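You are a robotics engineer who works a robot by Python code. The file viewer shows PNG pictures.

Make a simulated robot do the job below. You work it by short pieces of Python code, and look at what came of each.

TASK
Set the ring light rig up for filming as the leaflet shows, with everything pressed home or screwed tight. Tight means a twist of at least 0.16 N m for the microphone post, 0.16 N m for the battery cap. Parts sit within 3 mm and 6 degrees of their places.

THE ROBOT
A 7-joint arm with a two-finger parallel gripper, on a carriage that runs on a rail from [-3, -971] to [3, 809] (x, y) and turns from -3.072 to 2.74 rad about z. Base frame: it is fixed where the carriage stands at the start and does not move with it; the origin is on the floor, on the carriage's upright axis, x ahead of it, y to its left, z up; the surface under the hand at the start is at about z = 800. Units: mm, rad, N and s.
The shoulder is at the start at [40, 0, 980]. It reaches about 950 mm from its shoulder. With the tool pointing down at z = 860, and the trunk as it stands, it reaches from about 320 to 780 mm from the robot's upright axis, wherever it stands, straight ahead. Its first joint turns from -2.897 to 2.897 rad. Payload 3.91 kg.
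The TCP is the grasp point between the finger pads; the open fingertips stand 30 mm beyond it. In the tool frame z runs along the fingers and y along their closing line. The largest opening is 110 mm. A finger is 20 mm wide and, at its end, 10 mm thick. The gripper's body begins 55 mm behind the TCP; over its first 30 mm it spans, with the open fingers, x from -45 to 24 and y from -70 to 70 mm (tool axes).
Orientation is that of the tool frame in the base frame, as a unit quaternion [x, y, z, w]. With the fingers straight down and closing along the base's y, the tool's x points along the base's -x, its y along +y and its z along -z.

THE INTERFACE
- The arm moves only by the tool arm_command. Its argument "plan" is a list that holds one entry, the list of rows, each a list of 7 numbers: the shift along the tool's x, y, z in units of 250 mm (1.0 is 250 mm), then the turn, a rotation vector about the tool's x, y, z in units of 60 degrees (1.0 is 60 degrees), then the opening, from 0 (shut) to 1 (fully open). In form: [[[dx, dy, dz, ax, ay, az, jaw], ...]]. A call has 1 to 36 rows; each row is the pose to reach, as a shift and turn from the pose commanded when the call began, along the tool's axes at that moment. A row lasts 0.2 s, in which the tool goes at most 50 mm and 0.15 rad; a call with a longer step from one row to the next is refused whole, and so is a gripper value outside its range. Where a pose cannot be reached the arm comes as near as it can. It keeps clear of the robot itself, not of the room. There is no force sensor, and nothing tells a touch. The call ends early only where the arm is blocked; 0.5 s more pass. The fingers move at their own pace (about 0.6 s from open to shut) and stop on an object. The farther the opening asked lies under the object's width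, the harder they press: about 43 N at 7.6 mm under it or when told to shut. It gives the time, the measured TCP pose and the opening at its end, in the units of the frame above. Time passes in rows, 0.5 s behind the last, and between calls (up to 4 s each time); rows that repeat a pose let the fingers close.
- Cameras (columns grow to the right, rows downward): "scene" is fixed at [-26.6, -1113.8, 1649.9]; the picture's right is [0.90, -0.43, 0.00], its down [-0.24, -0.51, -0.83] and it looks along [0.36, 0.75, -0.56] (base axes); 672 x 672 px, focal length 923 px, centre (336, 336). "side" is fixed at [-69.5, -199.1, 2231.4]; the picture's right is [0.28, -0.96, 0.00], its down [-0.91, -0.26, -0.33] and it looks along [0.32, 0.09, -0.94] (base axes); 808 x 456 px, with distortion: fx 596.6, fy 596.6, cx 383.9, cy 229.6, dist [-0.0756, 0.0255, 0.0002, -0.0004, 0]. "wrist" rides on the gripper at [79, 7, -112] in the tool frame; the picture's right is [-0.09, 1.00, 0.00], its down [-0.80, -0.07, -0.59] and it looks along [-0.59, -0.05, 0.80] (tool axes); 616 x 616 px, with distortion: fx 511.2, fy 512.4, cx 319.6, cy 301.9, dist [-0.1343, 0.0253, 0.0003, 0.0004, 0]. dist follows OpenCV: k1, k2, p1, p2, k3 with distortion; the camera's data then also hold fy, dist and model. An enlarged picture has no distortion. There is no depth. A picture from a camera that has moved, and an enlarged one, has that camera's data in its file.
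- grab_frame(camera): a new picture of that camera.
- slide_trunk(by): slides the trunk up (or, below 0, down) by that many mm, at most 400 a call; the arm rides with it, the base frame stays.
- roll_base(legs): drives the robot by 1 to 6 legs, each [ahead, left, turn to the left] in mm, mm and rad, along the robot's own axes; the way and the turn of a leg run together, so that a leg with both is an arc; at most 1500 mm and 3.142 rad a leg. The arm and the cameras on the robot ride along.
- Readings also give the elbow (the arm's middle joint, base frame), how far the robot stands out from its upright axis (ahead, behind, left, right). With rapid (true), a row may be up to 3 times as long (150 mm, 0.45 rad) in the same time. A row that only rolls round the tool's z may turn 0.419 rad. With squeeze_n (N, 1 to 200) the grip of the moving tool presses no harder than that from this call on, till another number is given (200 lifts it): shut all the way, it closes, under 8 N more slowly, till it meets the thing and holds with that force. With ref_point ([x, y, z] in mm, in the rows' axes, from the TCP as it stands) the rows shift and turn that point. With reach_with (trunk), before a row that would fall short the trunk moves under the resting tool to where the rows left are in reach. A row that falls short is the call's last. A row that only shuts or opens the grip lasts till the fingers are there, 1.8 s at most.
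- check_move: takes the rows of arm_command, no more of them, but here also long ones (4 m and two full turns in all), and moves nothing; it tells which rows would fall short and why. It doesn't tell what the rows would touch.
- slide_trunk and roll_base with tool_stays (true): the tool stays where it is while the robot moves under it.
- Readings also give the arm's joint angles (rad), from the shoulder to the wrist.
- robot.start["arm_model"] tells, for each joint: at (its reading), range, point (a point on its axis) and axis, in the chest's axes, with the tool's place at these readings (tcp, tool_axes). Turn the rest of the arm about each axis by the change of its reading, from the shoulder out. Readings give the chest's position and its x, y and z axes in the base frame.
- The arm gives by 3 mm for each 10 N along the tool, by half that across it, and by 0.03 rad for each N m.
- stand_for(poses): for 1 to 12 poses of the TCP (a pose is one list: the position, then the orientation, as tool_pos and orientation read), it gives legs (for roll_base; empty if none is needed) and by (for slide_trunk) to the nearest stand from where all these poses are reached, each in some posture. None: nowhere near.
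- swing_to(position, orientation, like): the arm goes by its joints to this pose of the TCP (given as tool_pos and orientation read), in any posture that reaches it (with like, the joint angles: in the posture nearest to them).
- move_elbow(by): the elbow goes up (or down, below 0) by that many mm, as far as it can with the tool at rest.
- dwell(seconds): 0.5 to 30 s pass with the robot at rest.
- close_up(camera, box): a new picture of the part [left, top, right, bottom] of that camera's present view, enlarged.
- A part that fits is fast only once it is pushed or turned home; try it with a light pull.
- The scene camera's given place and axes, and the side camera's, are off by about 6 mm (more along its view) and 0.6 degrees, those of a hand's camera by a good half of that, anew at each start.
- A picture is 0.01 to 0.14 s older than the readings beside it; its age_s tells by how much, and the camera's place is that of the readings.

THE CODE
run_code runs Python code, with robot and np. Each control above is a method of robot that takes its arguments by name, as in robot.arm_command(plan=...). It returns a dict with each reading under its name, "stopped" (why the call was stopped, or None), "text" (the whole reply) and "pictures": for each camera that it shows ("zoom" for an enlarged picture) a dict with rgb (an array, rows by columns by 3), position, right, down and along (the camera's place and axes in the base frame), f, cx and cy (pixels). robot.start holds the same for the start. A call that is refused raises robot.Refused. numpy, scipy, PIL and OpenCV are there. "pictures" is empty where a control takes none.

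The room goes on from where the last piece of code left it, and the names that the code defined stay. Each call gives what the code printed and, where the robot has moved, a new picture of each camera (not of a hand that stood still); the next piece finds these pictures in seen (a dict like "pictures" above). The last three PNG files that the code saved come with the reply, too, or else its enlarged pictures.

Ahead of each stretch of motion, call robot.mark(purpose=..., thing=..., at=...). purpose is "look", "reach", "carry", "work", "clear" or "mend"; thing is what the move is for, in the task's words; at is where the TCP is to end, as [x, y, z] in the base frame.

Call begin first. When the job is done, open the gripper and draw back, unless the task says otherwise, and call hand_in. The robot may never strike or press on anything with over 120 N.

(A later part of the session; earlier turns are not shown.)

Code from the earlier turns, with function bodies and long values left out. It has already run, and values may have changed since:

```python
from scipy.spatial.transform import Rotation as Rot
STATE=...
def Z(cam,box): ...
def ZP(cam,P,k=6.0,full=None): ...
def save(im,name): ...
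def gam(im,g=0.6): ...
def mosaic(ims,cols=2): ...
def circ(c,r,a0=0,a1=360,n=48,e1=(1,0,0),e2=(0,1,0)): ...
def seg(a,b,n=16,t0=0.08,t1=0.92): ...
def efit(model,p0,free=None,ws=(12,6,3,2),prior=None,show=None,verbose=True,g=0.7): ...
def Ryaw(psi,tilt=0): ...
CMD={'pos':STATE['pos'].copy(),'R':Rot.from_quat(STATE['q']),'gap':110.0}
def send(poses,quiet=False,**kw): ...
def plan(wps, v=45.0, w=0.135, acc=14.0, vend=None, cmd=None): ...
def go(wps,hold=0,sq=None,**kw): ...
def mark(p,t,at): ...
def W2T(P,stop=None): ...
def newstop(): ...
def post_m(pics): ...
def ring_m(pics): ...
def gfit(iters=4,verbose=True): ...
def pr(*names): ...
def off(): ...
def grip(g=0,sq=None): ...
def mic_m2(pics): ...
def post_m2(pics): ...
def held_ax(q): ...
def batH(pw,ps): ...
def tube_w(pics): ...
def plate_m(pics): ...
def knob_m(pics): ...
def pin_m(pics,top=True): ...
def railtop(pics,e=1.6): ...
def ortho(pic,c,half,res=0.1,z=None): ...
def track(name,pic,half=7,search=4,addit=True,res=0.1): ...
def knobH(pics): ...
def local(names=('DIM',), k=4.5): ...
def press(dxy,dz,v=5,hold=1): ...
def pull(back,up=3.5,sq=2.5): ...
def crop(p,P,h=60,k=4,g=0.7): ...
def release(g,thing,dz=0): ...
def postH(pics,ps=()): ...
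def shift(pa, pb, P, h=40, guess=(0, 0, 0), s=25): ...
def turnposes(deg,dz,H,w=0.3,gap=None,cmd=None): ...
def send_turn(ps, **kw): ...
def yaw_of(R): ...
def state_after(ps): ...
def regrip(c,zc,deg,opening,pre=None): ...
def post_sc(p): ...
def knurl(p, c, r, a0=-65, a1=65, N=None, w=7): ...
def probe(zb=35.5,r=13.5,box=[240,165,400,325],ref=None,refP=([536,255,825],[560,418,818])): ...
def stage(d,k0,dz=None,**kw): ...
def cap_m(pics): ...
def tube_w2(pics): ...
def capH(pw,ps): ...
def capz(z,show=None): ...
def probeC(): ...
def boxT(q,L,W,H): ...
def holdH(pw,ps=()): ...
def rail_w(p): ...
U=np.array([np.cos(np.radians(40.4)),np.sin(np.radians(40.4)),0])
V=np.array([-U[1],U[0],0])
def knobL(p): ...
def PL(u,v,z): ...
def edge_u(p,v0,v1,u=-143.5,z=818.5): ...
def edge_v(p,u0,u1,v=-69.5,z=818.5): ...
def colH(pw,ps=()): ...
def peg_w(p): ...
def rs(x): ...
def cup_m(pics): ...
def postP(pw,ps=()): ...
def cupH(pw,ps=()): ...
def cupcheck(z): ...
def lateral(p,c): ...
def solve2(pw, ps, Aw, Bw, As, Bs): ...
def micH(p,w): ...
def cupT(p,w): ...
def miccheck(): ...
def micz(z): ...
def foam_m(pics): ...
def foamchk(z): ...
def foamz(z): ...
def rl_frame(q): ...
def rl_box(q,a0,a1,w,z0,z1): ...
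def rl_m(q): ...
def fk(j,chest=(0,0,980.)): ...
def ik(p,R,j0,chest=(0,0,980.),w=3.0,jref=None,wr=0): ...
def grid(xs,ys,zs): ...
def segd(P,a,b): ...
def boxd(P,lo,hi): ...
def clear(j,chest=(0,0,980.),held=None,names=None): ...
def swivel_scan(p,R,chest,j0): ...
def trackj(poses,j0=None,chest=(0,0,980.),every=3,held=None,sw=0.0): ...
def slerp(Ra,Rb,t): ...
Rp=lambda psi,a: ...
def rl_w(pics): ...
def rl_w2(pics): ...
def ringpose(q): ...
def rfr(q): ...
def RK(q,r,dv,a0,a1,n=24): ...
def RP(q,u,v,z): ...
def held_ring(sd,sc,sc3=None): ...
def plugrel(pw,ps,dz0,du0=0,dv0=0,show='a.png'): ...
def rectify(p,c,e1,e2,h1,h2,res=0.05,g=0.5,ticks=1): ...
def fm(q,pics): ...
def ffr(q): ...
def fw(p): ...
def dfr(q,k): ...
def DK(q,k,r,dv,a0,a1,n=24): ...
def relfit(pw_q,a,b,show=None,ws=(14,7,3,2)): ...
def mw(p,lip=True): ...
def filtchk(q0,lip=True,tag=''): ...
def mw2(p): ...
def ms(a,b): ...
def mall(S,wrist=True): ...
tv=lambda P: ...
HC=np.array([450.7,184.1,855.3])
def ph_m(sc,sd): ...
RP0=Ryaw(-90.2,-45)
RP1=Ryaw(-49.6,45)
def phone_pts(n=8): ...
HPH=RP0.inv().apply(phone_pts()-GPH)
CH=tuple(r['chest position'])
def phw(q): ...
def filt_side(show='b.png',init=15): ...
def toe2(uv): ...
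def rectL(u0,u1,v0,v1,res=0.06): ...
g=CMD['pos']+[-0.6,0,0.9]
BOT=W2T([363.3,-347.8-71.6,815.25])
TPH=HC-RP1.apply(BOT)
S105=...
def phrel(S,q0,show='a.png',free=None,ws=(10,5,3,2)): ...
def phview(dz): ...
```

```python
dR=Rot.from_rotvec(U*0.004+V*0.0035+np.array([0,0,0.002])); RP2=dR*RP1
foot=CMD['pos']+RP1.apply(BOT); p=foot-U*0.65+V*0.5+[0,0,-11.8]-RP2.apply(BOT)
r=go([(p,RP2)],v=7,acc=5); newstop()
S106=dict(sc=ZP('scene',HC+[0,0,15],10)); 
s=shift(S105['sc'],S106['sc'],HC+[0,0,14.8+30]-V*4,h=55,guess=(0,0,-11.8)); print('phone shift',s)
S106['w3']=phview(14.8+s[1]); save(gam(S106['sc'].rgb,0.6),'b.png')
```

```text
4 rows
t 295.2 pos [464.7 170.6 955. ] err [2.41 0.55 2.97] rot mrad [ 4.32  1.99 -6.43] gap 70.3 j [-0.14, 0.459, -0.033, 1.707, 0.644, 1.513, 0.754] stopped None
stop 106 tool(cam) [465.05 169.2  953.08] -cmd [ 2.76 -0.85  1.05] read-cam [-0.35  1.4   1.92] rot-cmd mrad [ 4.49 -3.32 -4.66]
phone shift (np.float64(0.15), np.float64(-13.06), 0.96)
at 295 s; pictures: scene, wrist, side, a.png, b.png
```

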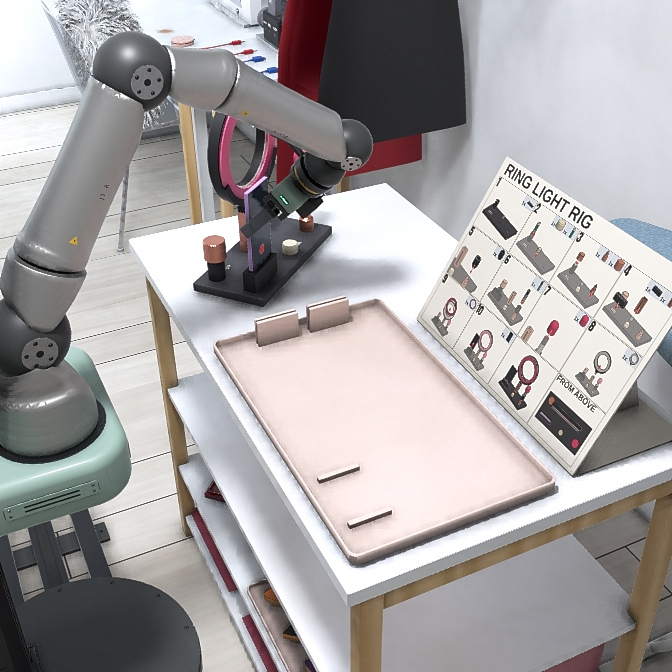

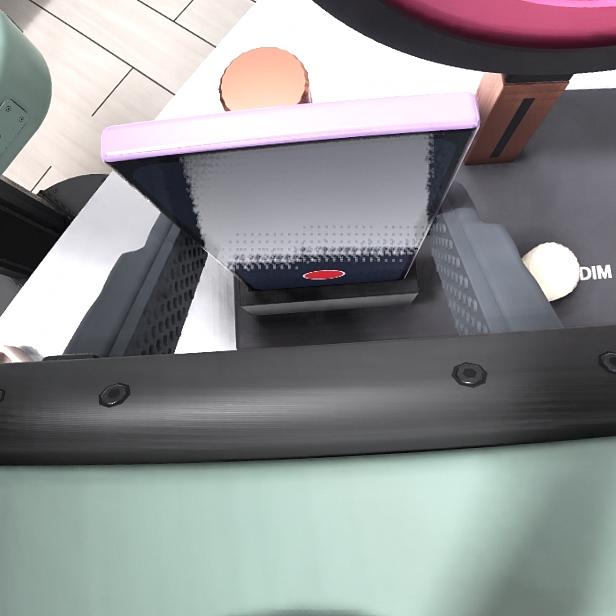

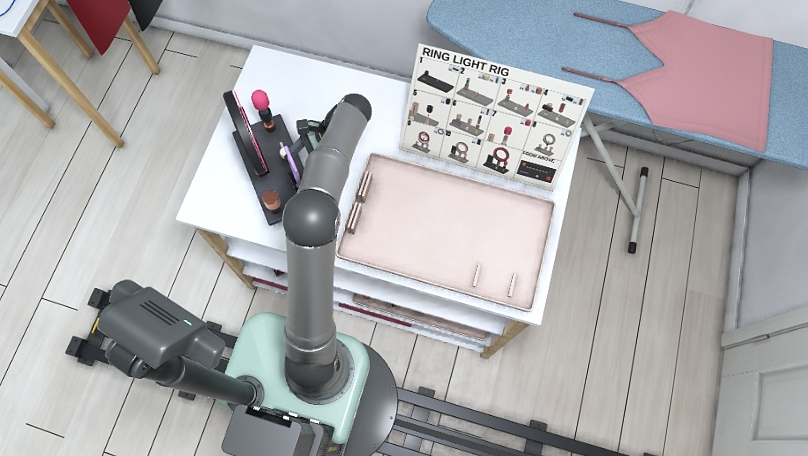

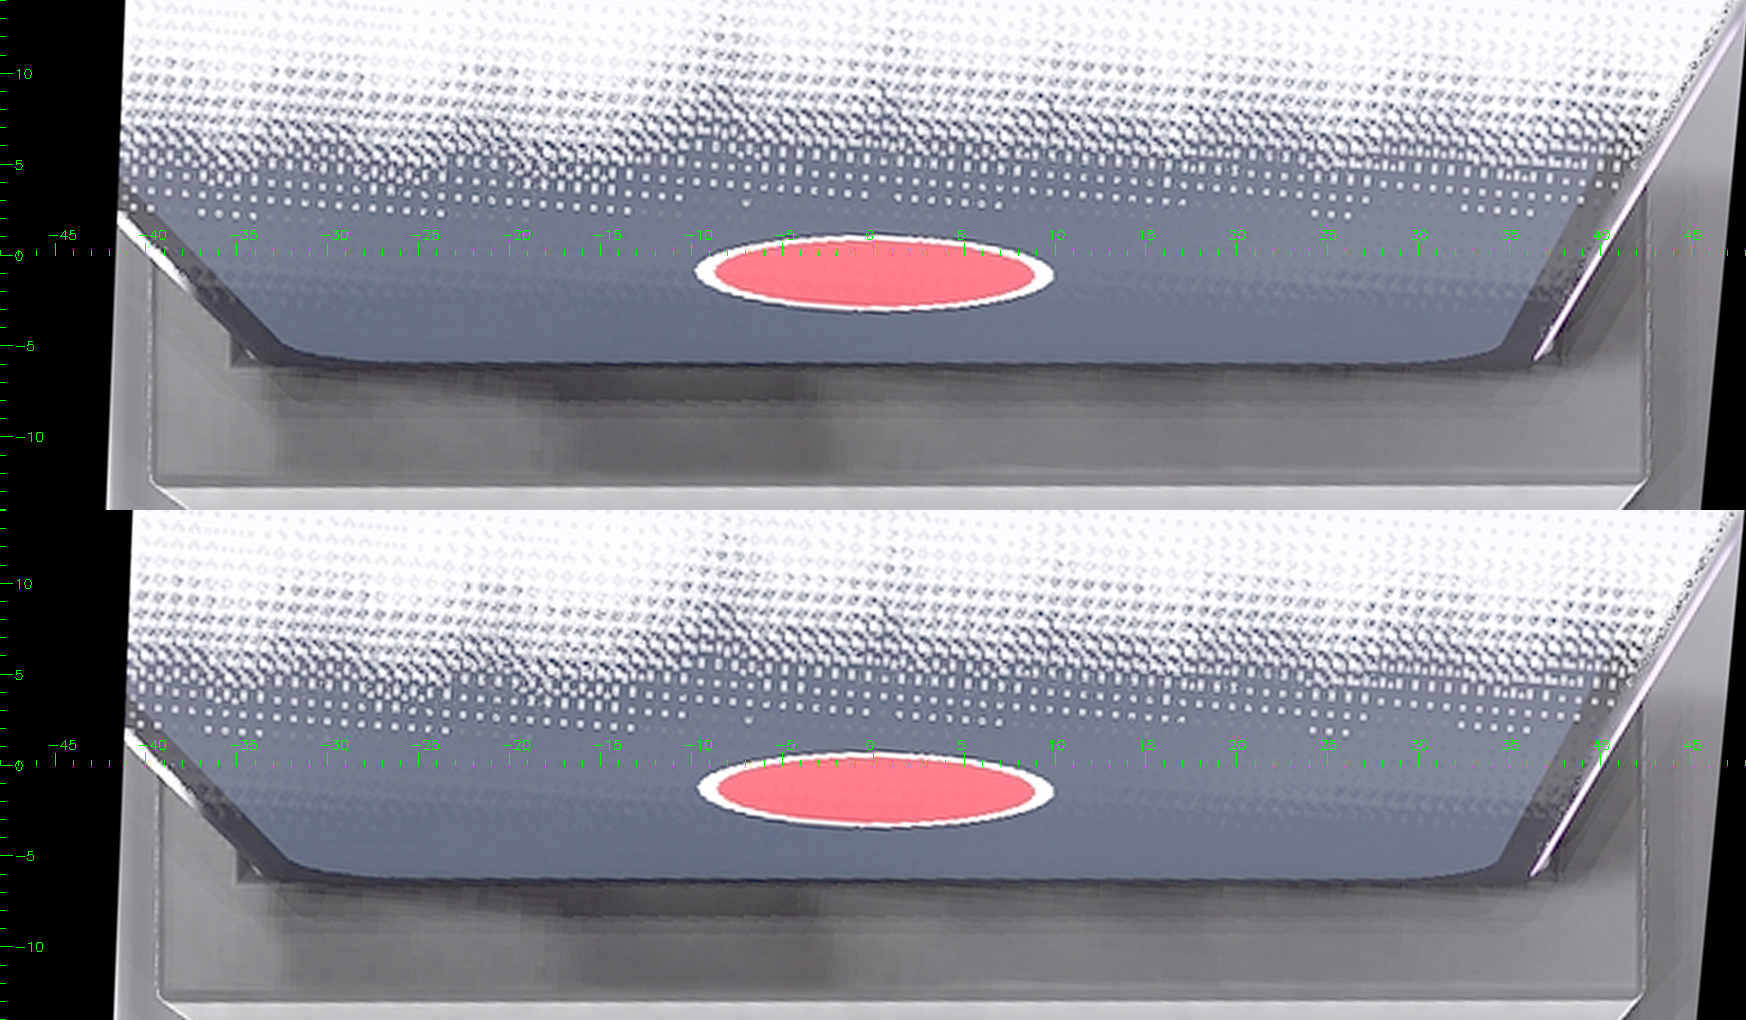

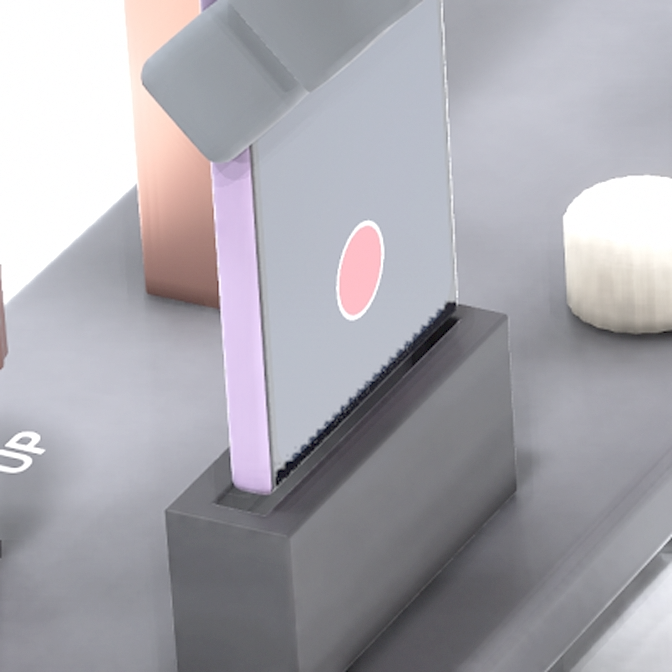

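```python
p=CMD['pos']+V*1.5-U*0.1+[0,0,-0.3]
r=send([(p,RP2,0)]); newstop()
S107=dict(sc=ZP('scene',HC+[0,0,15],10)); 
s=shift(S105['sc'],S107['sc'],HC+[0,0,14.8+30]-V*4,h=55,guess=(0,0,-12.5)); print('phone shift',s)
S107['w3']=phview(14.8+s[1]); save(gam(S107['sc'].rgb,0.6),'b.png')
```

```text
t 295.7 pos [461.8 171.7 952.6] err [0.56 0.58 0.87] rot mrad [ 0.78 -1.29 -5.6 ] gap 70.3 j [-0.14, 0.456, -0.031, 1.714, 0.644, 1.508, 0.752] stopped None
stop 107 tool(cam) [461.89 169.28 953.13] -cmd [ 0.65 -1.85  1.4 ] read-cam [-0.09  2.42 -0.53] rot-cmd mrad [ 4.22 -0.58 -5.27]
phone shift (np.float64(-1.49), np.float64(-14.08), 0.97)
at 296 s; pictures: scene, wrist, side, a.png, b.png
```

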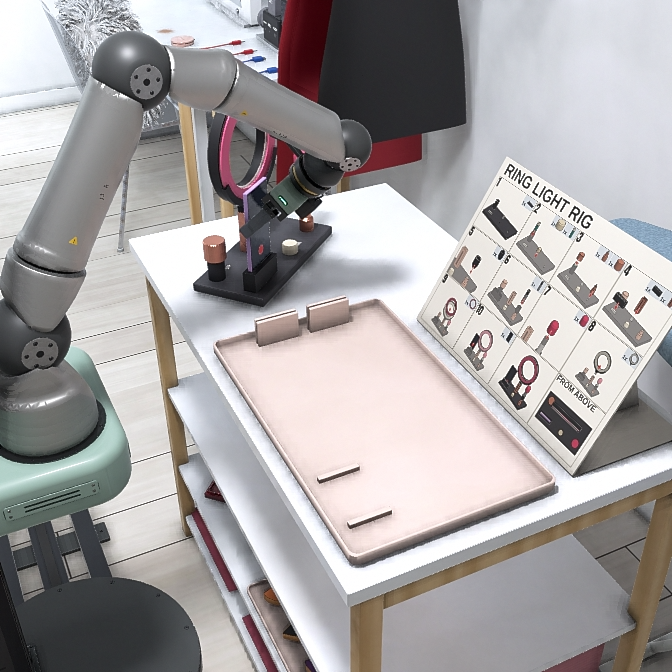

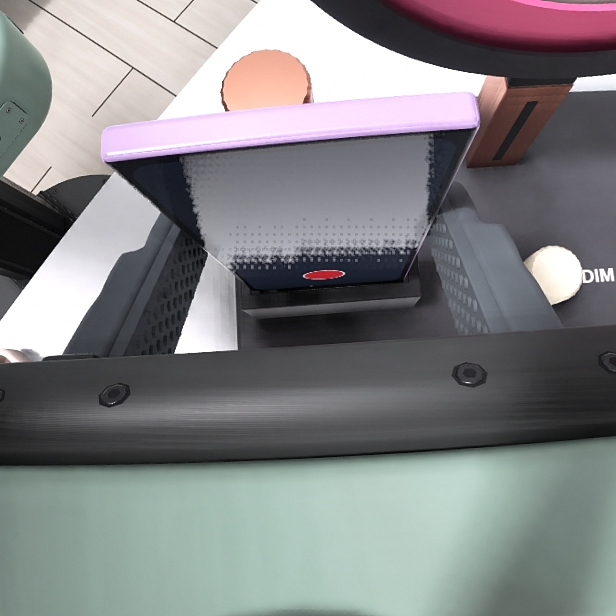

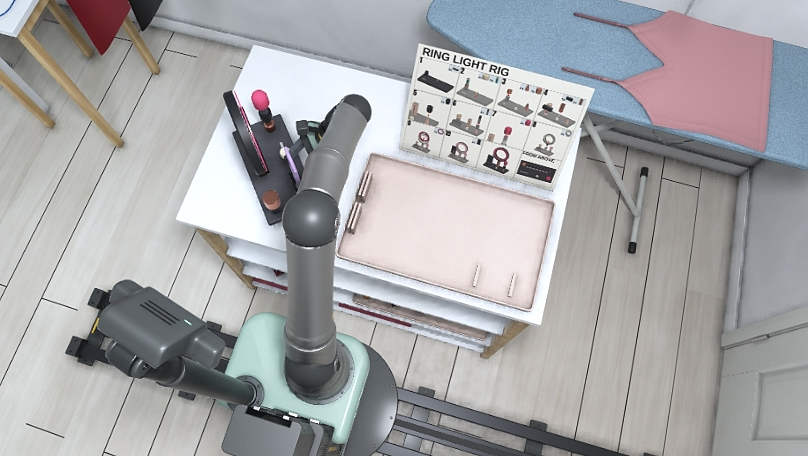

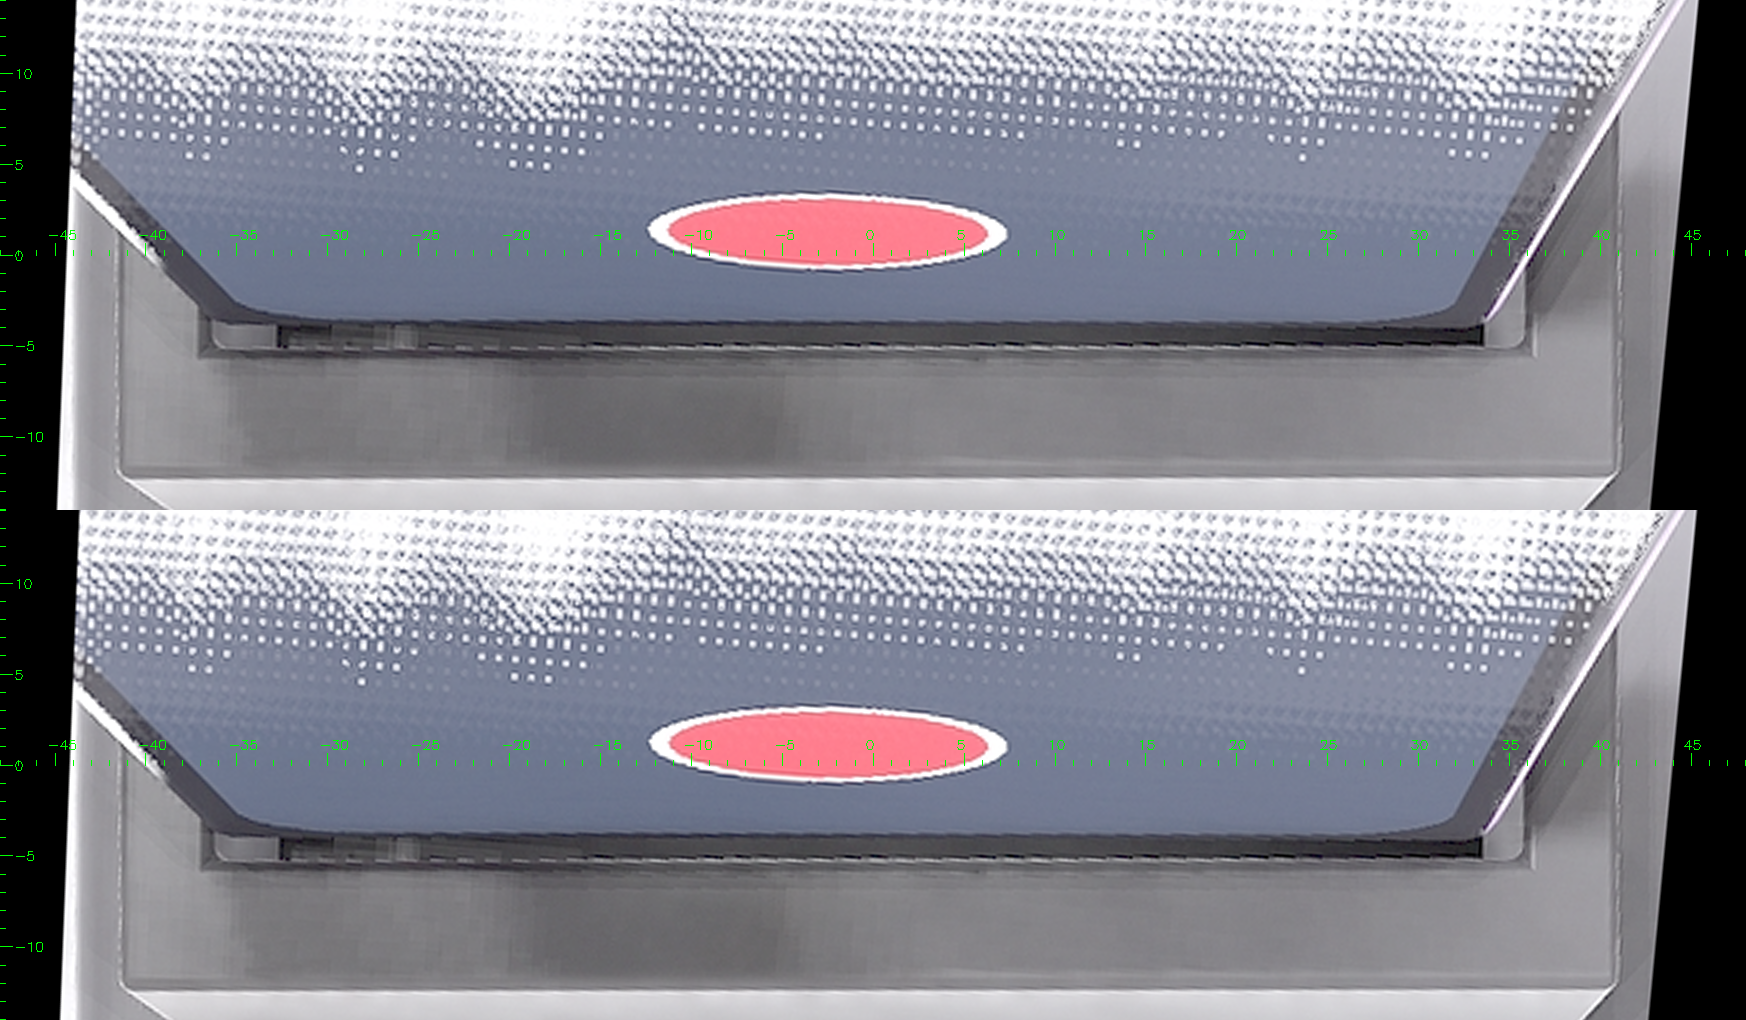

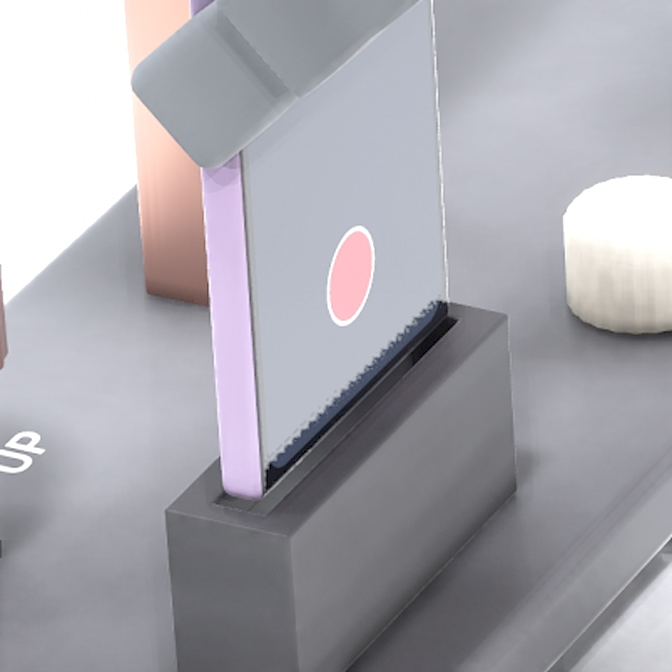

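```python
p=CMD['pos']+U*0.35-V*0.15; zs=p[2]; mark('work','phone',p+[0,0,-27])
r=send([(p+[0,0,-z],RP2,0) for z in(1.2,3,5.5)])
if STATE['pos'][2]-CMD['pos'][2]<3.6:
    r=go([(p+[0,0,-24.5],)],v=5,acc=3)
newstop()
S108=dict(sc=ZP('scene',HC+[0,0,15],10),w3=Z('wrist',[225,200,435,410]))
s=shift(S105['sc'],S108['sc'],HC+[0,0,14.8+58]-V*4-U*35,h=45,guess=(0,0,-36)) if False else None
def dotz(p,z0):
    q=efit(lambda q:[(p,circ(HC+U*q['u']-V*4.1+[0,0,q['z']],8.3,20,160,24,U,(0,0,1)))],dict(u=0,z=z0),ws=(14,7,3,2),prior=dict(u=(0,1))); return q
dotz(S105['sc'],14.8+27); dotz(S107['sc'],28)
save(mosaic([gam(S108['sc'].rgb,0.6),gam(S108['w3'].rgb,0.6)]),'b.png')
```

```text
t 296.7 pos [463.  171.2 948.5] err [ 1.39 -0.04  2.27] rot mrad [ 2.25  0.07 -3.6 ] gap 70.3 j [-0.141, 0.464, -0.031, 1.719, 0.646, 1.497, 0.745] stopped None
6 rows
t 298.1 pos [462.2 171.8 929.3] err [0.59 0.56 2.07] rot mrad [ 6.17  2.33 -1.99] gap 70.3 j [-0.136, 0.49, -0.03, 1.733, 0.649, 1.471, 0.719] stopped None
stop 108 tool(cam) [462.33 169.82 930.2 ] -cmd [ 0.73 -1.41  2.97] read-cam [-0.13  1.98 -0.9 ] rot-cmd mrad [10.14  3.32 -2.79]
u=2.89(±0.14) z=40.15(±0.08) | n 25 med 0.26
u=-0.06(±0.14) z=27.53(±0.08) | n 25 med 0.23
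at 298 s; pictures: scene, wrist, side, b.png
```

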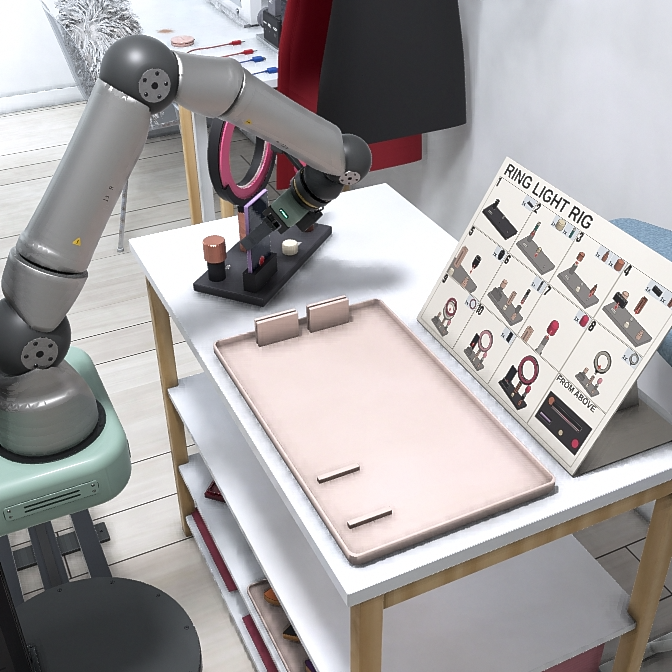

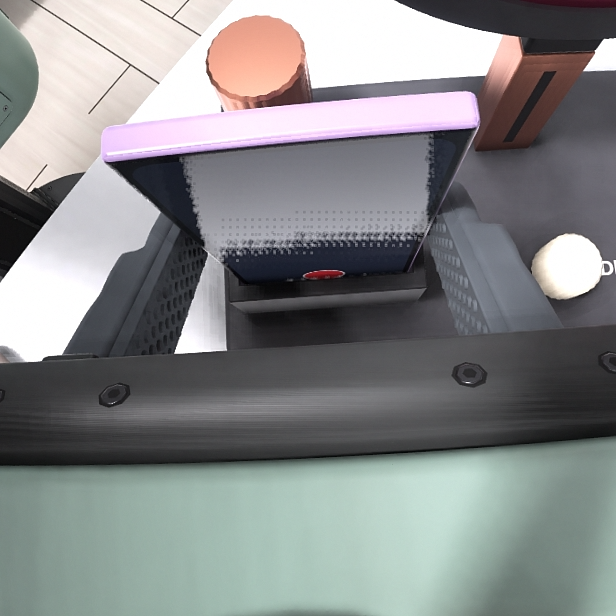

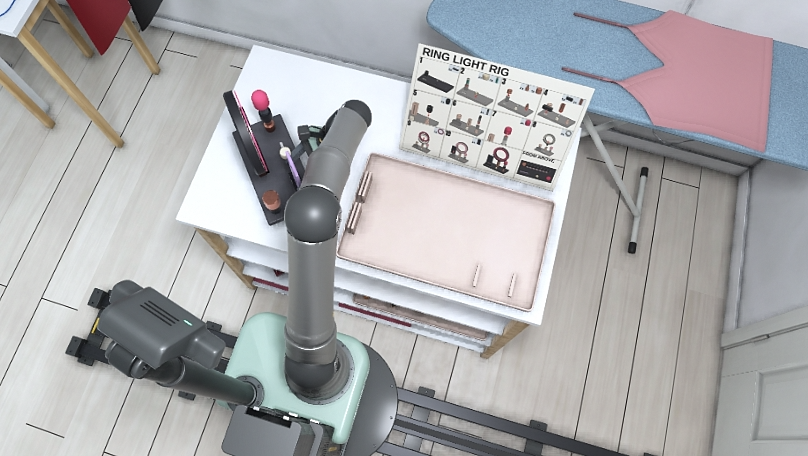

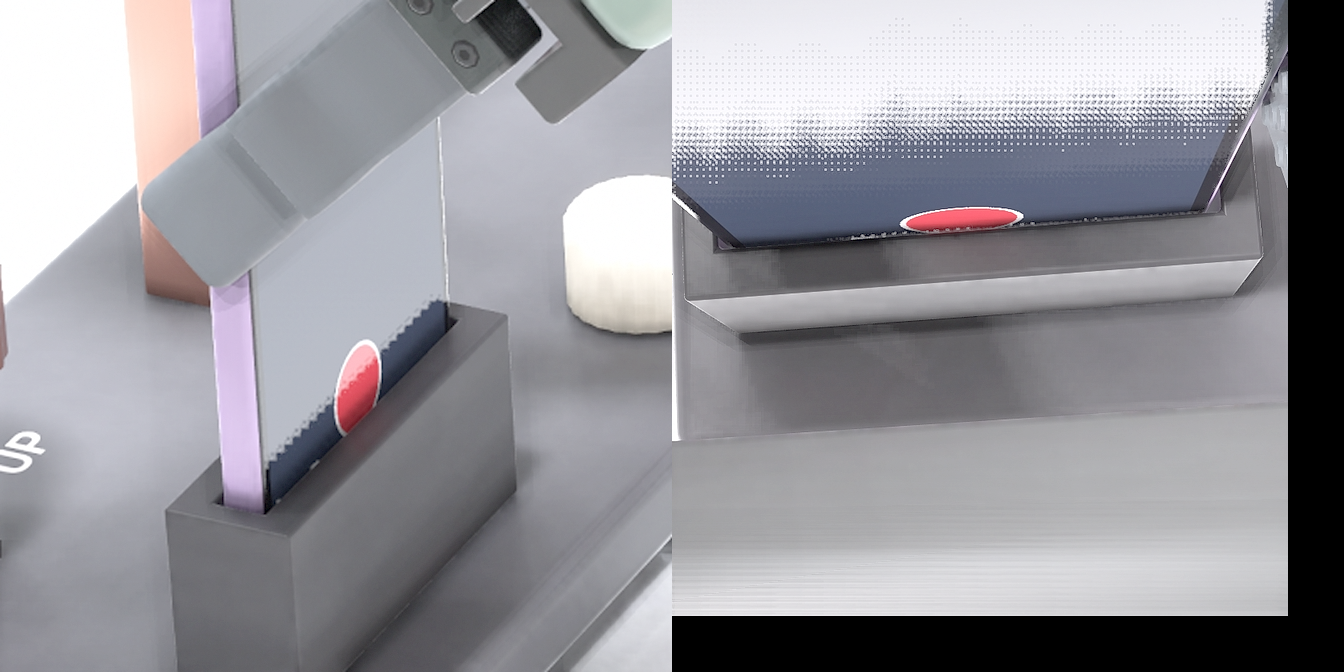

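```python
b=CMD['pos'].copy(); mark('work','phone',b+[0,0,-4])
z0=dotz(S108['sc'],5.5)
r=send([(b+V*0.7+[0,0,-2.2],RP2,0),(b+V*1.3+[0,0,-4.2],RP2,0),(b+V*1.3+[0,0,-4.2],RP2,0)])
S109=dict(sc=ZP('scene',HC+[0,0,15],10)); z1=dotz(S109['sc'],5.3)
print('holder shift',shift(S108['sc'],S109['sc'],HC+[0,0,-10]-U*41-V*5,h=50))
save(gam(S109['sc'].rgb,0.6),'b.png')
```

```text
u=-0.09(±0.13) z=5.41(±0.08) | n 25 med 0.25
t 298.8 pos [462.1 171.8 929.2] err [ 1.34 -0.43  6.17] rot mrad [ 7.85  1.55 -2.69] gap 70.3 j [-0.136, 0.49, -0.03, 1.731, 0.651, 1.47, 0.719] stopped None
u=0.39(±0.14) z=5.05(±0.08) | n 25 med 0.27
holder shift (np.float64(-0.01), np.float64(-0.02), 0.96)
at 299 s; pictures: scene, wrist, side, b.png
```

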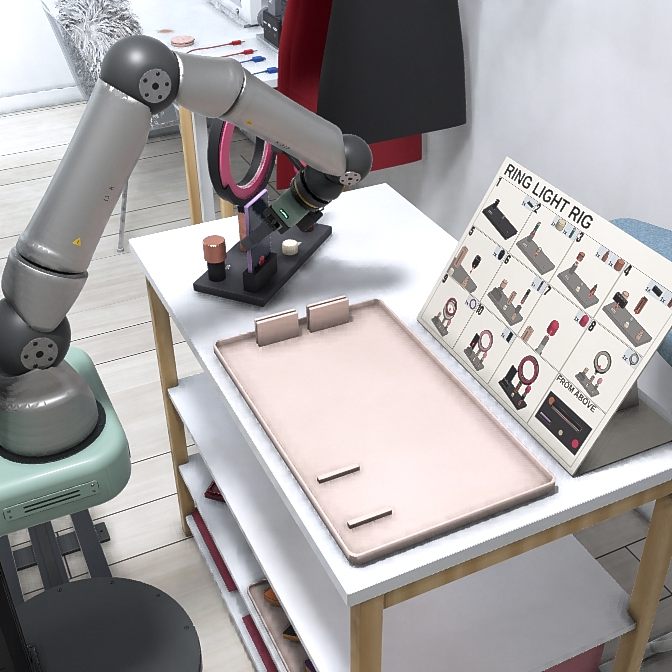

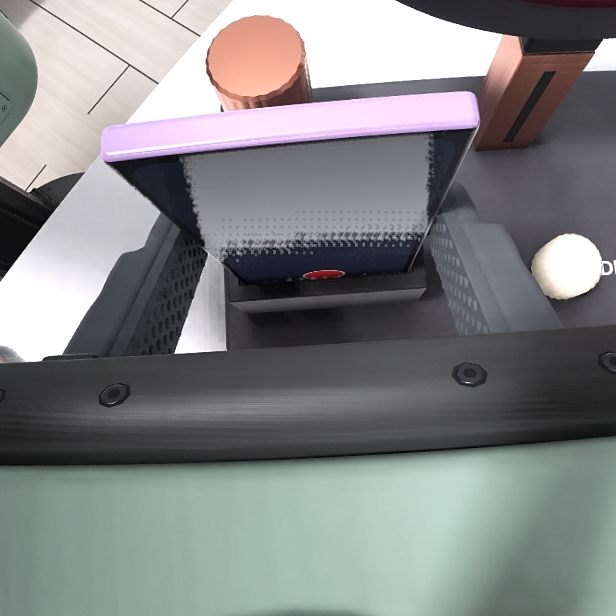

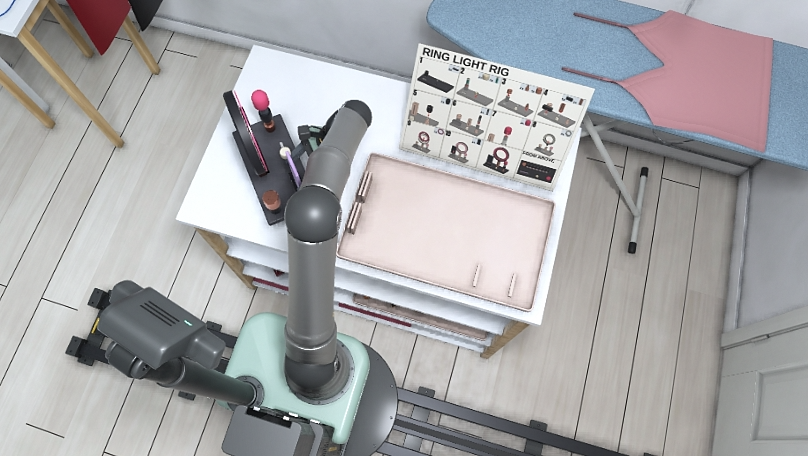

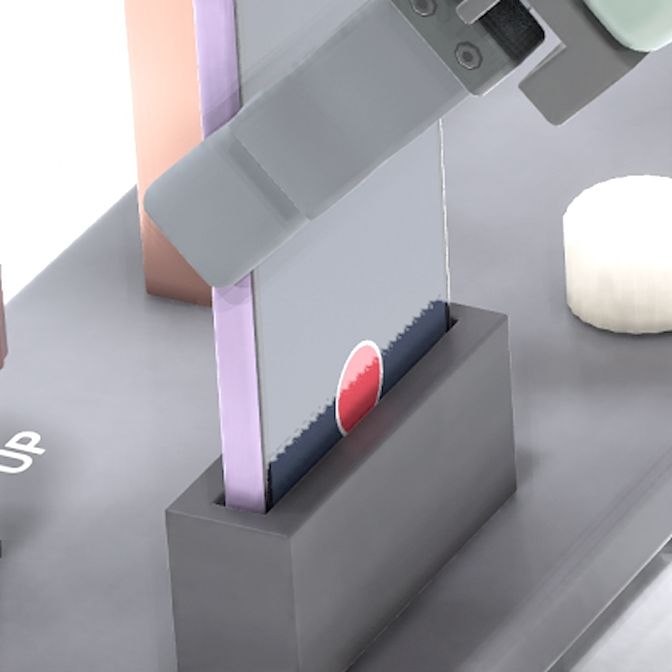

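```python
mark('work','phone',b+[0,0,5])
send([(b+V*0.6+[0,0,-1.5],RP2,0),(b+[0,0,1.2],RP2,0)],quiet=True)
r=send([(b+[0,0,1.6],RP2,0),(b-V*0.3+[0,0,3.5],RP2,0),(b-V*0.6+[0,0,5.4],RP2,0)],squeeze_n=5); newstop()
S110=dict(sc=ZP('scene',HC+[0,0,15],10)); z2=dotz(S110['sc'],6.5)
print('holder shift',shift(S108['sc'],S110['sc'],HC+[0,0,-10]-U*41-V*5,h=50))
save(gam(S110['sc'].rgb,0.6),'b.png')
```

```text
t 300.4 pos [462.3 169.8 935.2] err [ 0.31 -0.98  2.57] rot mrad [-3.6   6.83 -1.84] gap 71.1 j [-0.14, 0.485, -0.03, 1.724, 0.644, 1.48, 0.735] stopped None
stop 109 tool(cam) [464.06 170.77 933.46] -cmd [ 2.07 -0.01  0.83] read-cam [-1.76 -0.97  1.74] rot-cmd mrad [ 0.14  3.05 -2.65]
u=0.64(±0.14) z=8.26(±0.08) | n 25 med 0.27
holder shift (np.float64(-0.05), np.float64(-0.02), 0.86)
at 300 s; pictures: scene, wrist, side, b.png
```

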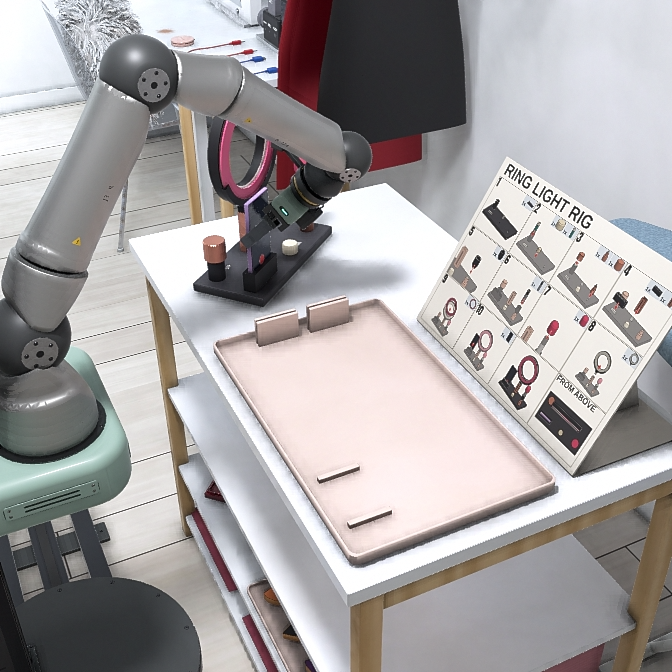

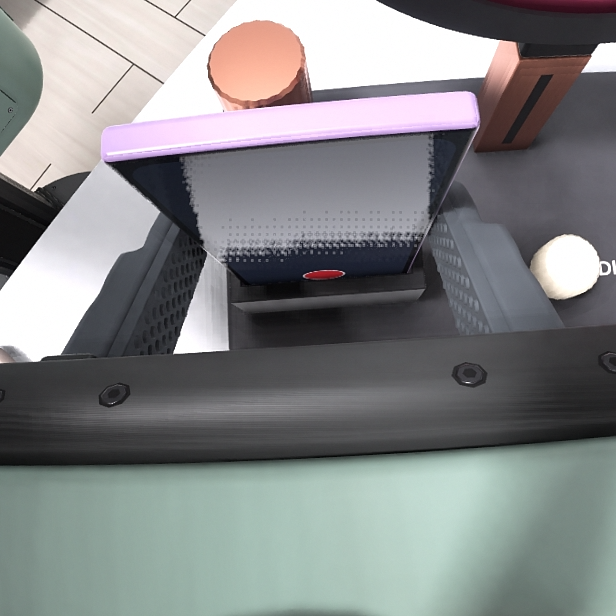

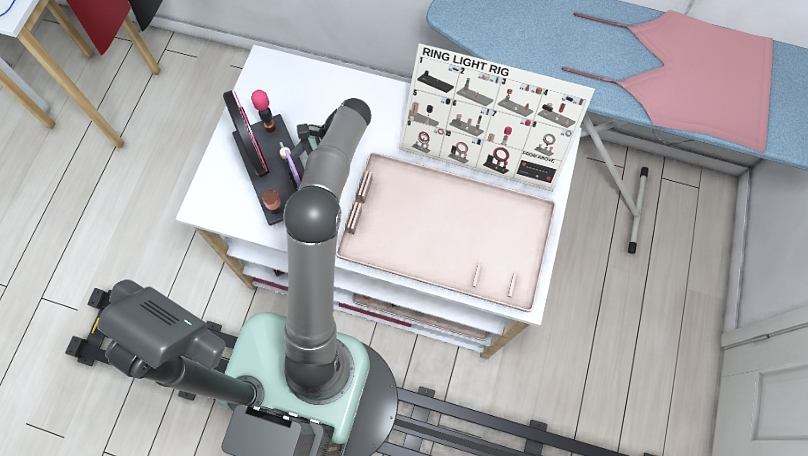

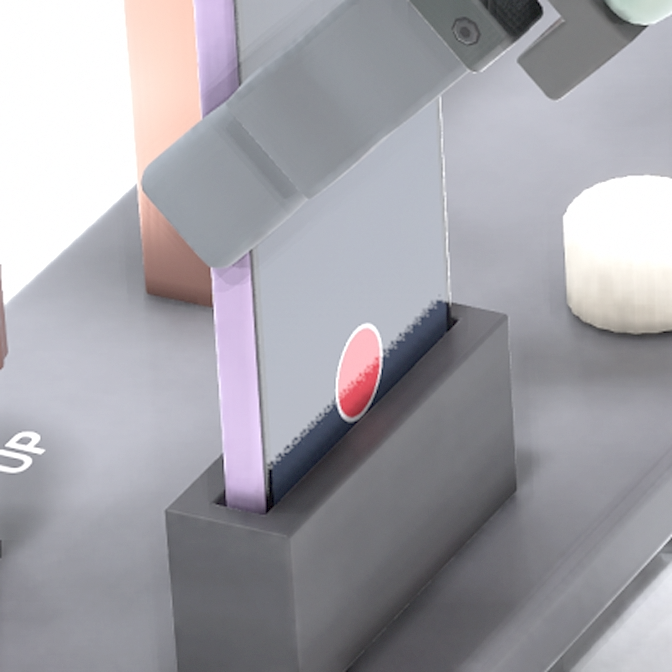

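```python
pz=np.r_[b[:2],zs+0.3]; mark('work','phone',pz)
ps=[(CMD['pos']+[0,0,1],RP2,0)]+plan([(pz,)],v=8,acc=4,cmd=dict(CMD,pos=CMD['pos']+[0,0,1]))
r=send(ps,squeeze_n=200); newstop()
S111=dict(sc=ZP('scene',HC+[0,0,15],10)); z3=dotz(S111['sc'],28)
S111['w3']=phview(z3['z']-26.2); save(gam(S111['sc'].rgb,0.6),'b.png')
```

```text
t 301.9 pos [462.7 170.6 954.9] err [ 1.09 -0.64  2.87] rot mrad [-5.34 -1.34 -3.04] gap 70.1 j [-0.143, 0.457, -0.03, 1.707, 0.637, 1.508, 0.763] stopped None
stop 110 tool(cam) [462.   171.17 953.6 ] -cmd [ 0.39 -0.07  1.57] read-cam [ 0.7  -0.57  1.3 ] rot-cmd mrad [-4.37 -1.63 -2.9 ]
u=2.60(±0.14) z=26.95(±0.08) | n 25 med 0.25
at 302 s; pictures: scene, wrist, side, a.png, b.png
```

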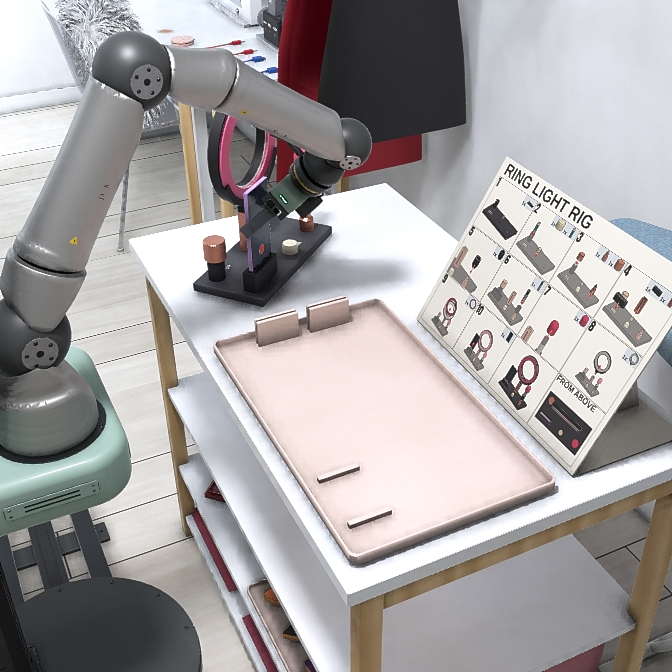

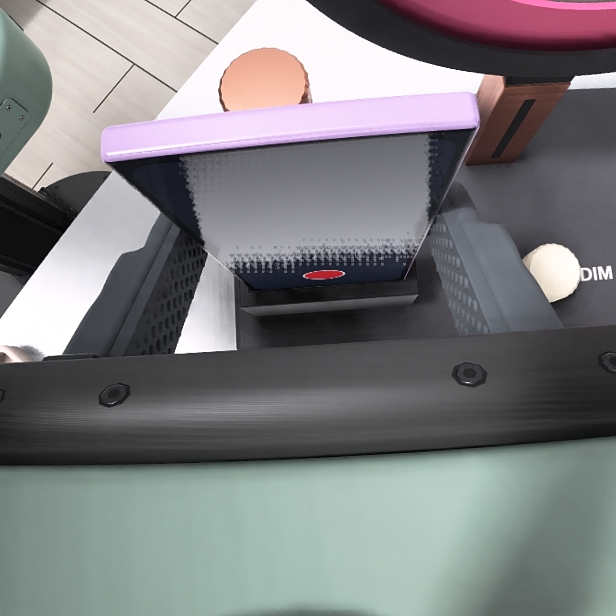

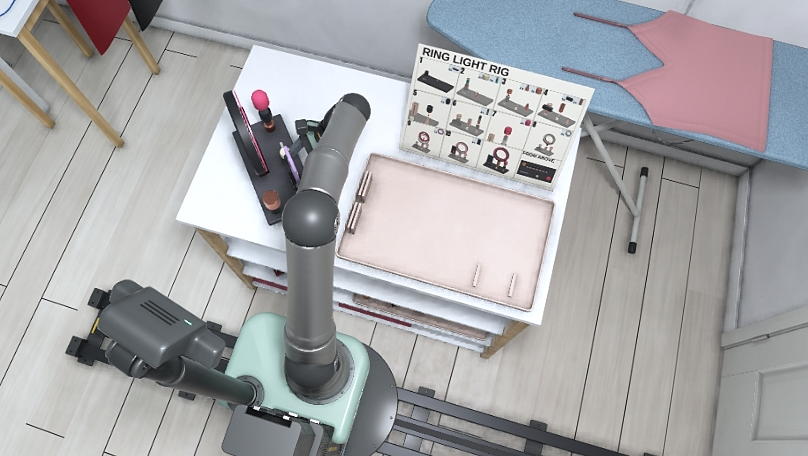

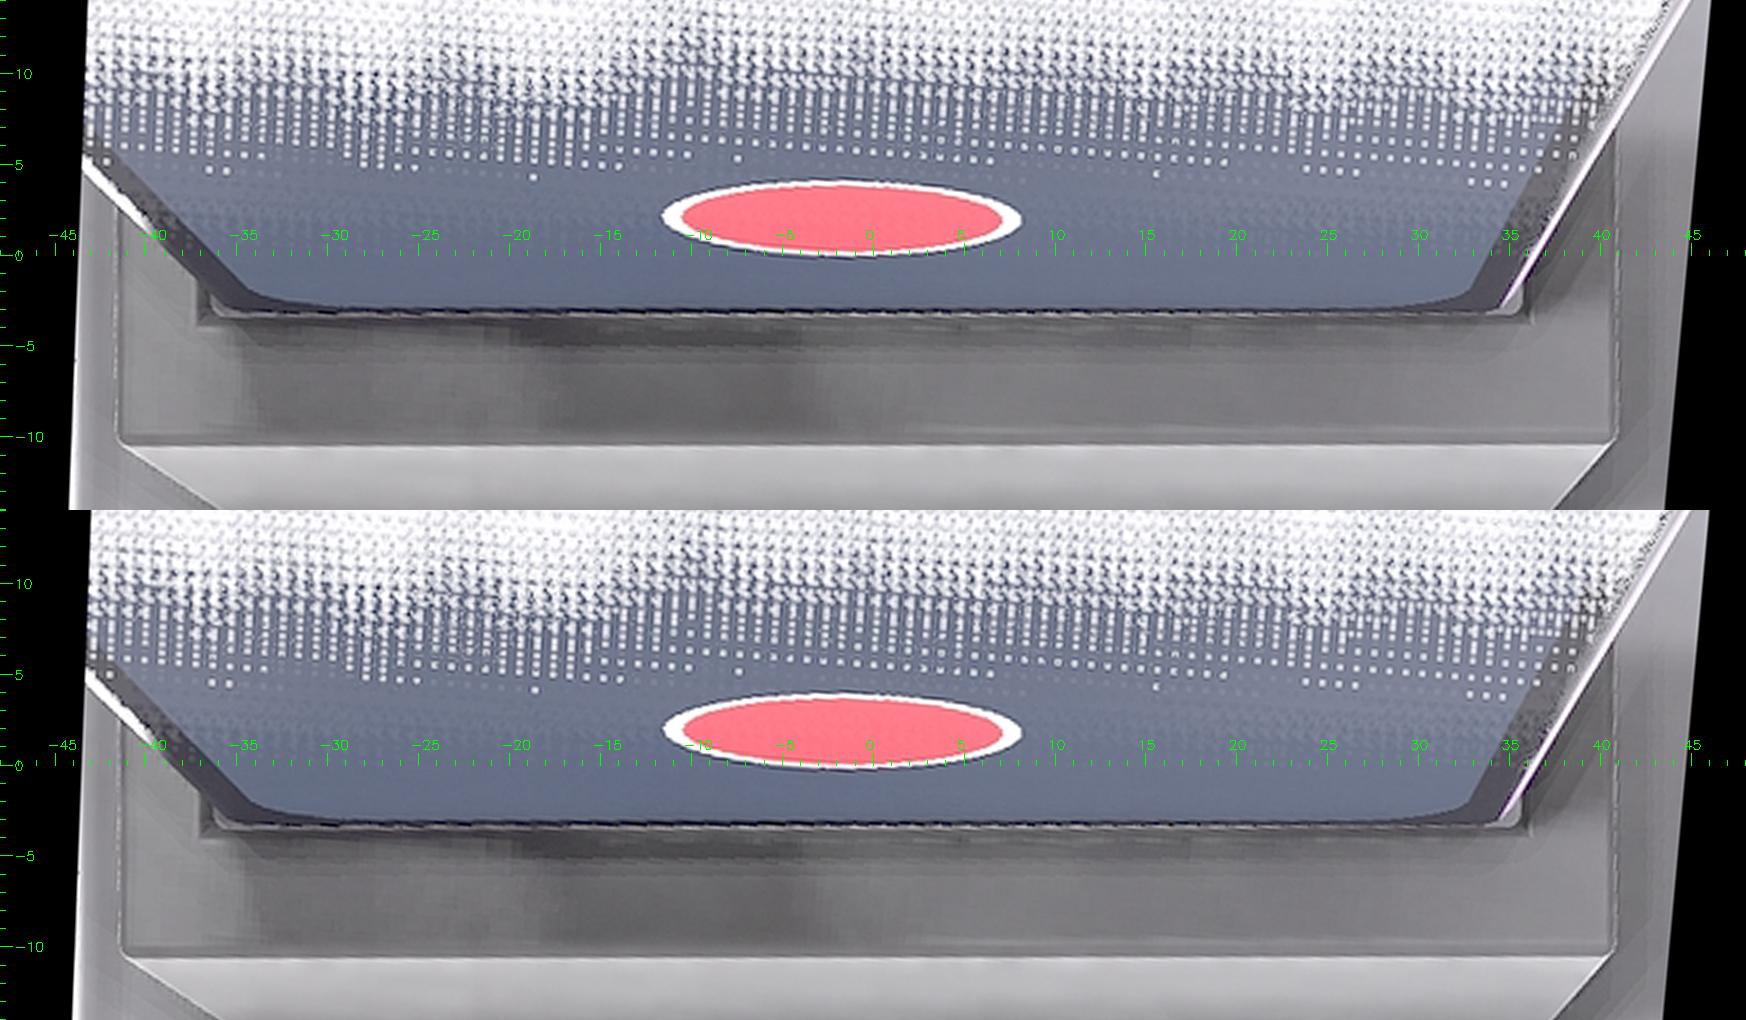

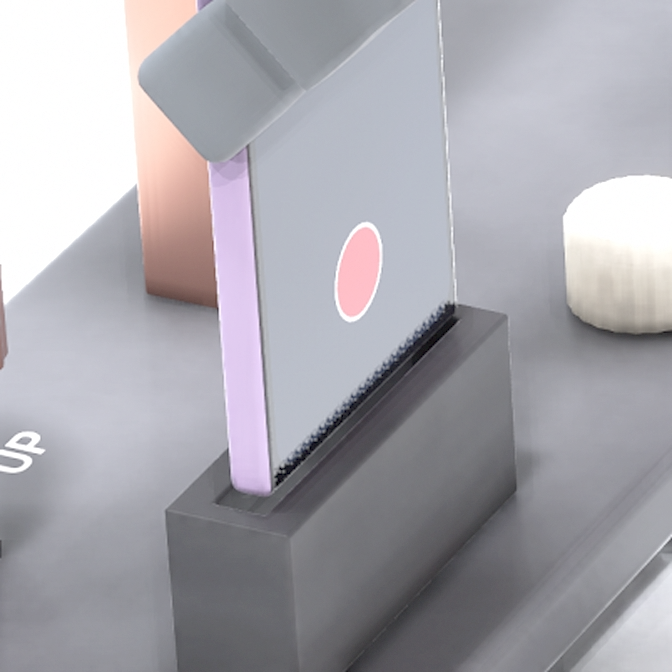

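```python
p=CMD['pos']+V*0.5; mark('work','phone',b+[0,0,-6.5])
r=send([(p+[0,0,-z],RP2,0) for z in(1.2,3.2,6.2)])
if STATE['pos'][2]-CMD['pos'][2]<4:
    ps=[(np.r_[p[:2],z],RP2,0) for z in np.linspace(CMD['pos'][2],b[2]+1.3,5)[1:]]+[(b+V*v+[0,0,z],RP2,0) for v,z in((0.9,-1.8),(1.6,-4.5),(2.1,-6.6),(2.1,-6.6))]
    r=send(ps)
newstop()
S112=dict(sc=ZP('scene',HC+[0,0,15],10)); z4=dotz(S112['sc'],5.3)
print('holder shift',shift(S108['sc'],S112['sc'],HC+[0,0,-10]-U*41-V*5,h=50))
save(gam(S112['sc'].rgb,0.6),'b.png')
```

```text
t 303.0 pos [463.6 171.8 947.8] err [2.32 0.18 1.97] rot mrad [-4.57  0.33 -2.72] gap 70.1 j [-0.143, 0.464, -0.03, 1.716, 0.639, 1.496, 0.754] stopped None
t 304.6 pos [462.9 171.8 931.1] err [ 2.66 -1.04 10.47] rot mrad [4.11 0.41 0.84] gap 70.1 j [-0.136, 0.49, -0.026, 1.73, 0.646, 1.468, 0.723] stopped None
stop 111 tool(cam) [462.69 171.55 931.34] -cmd [ 2.45 -1.29 10.71] read-cam [ 0.21  0.25 -0.24] rot-cmd mrad [ 5.28 -0.94 -1.92]
u=1.11(±0.13) z=4.81(±0.08) | n 25 med 0.29
holder shift (np.float64(-0.01), np.float64(0.0), 0.96)
at 305 s; pictures: scene, wrist, side, b.png
```

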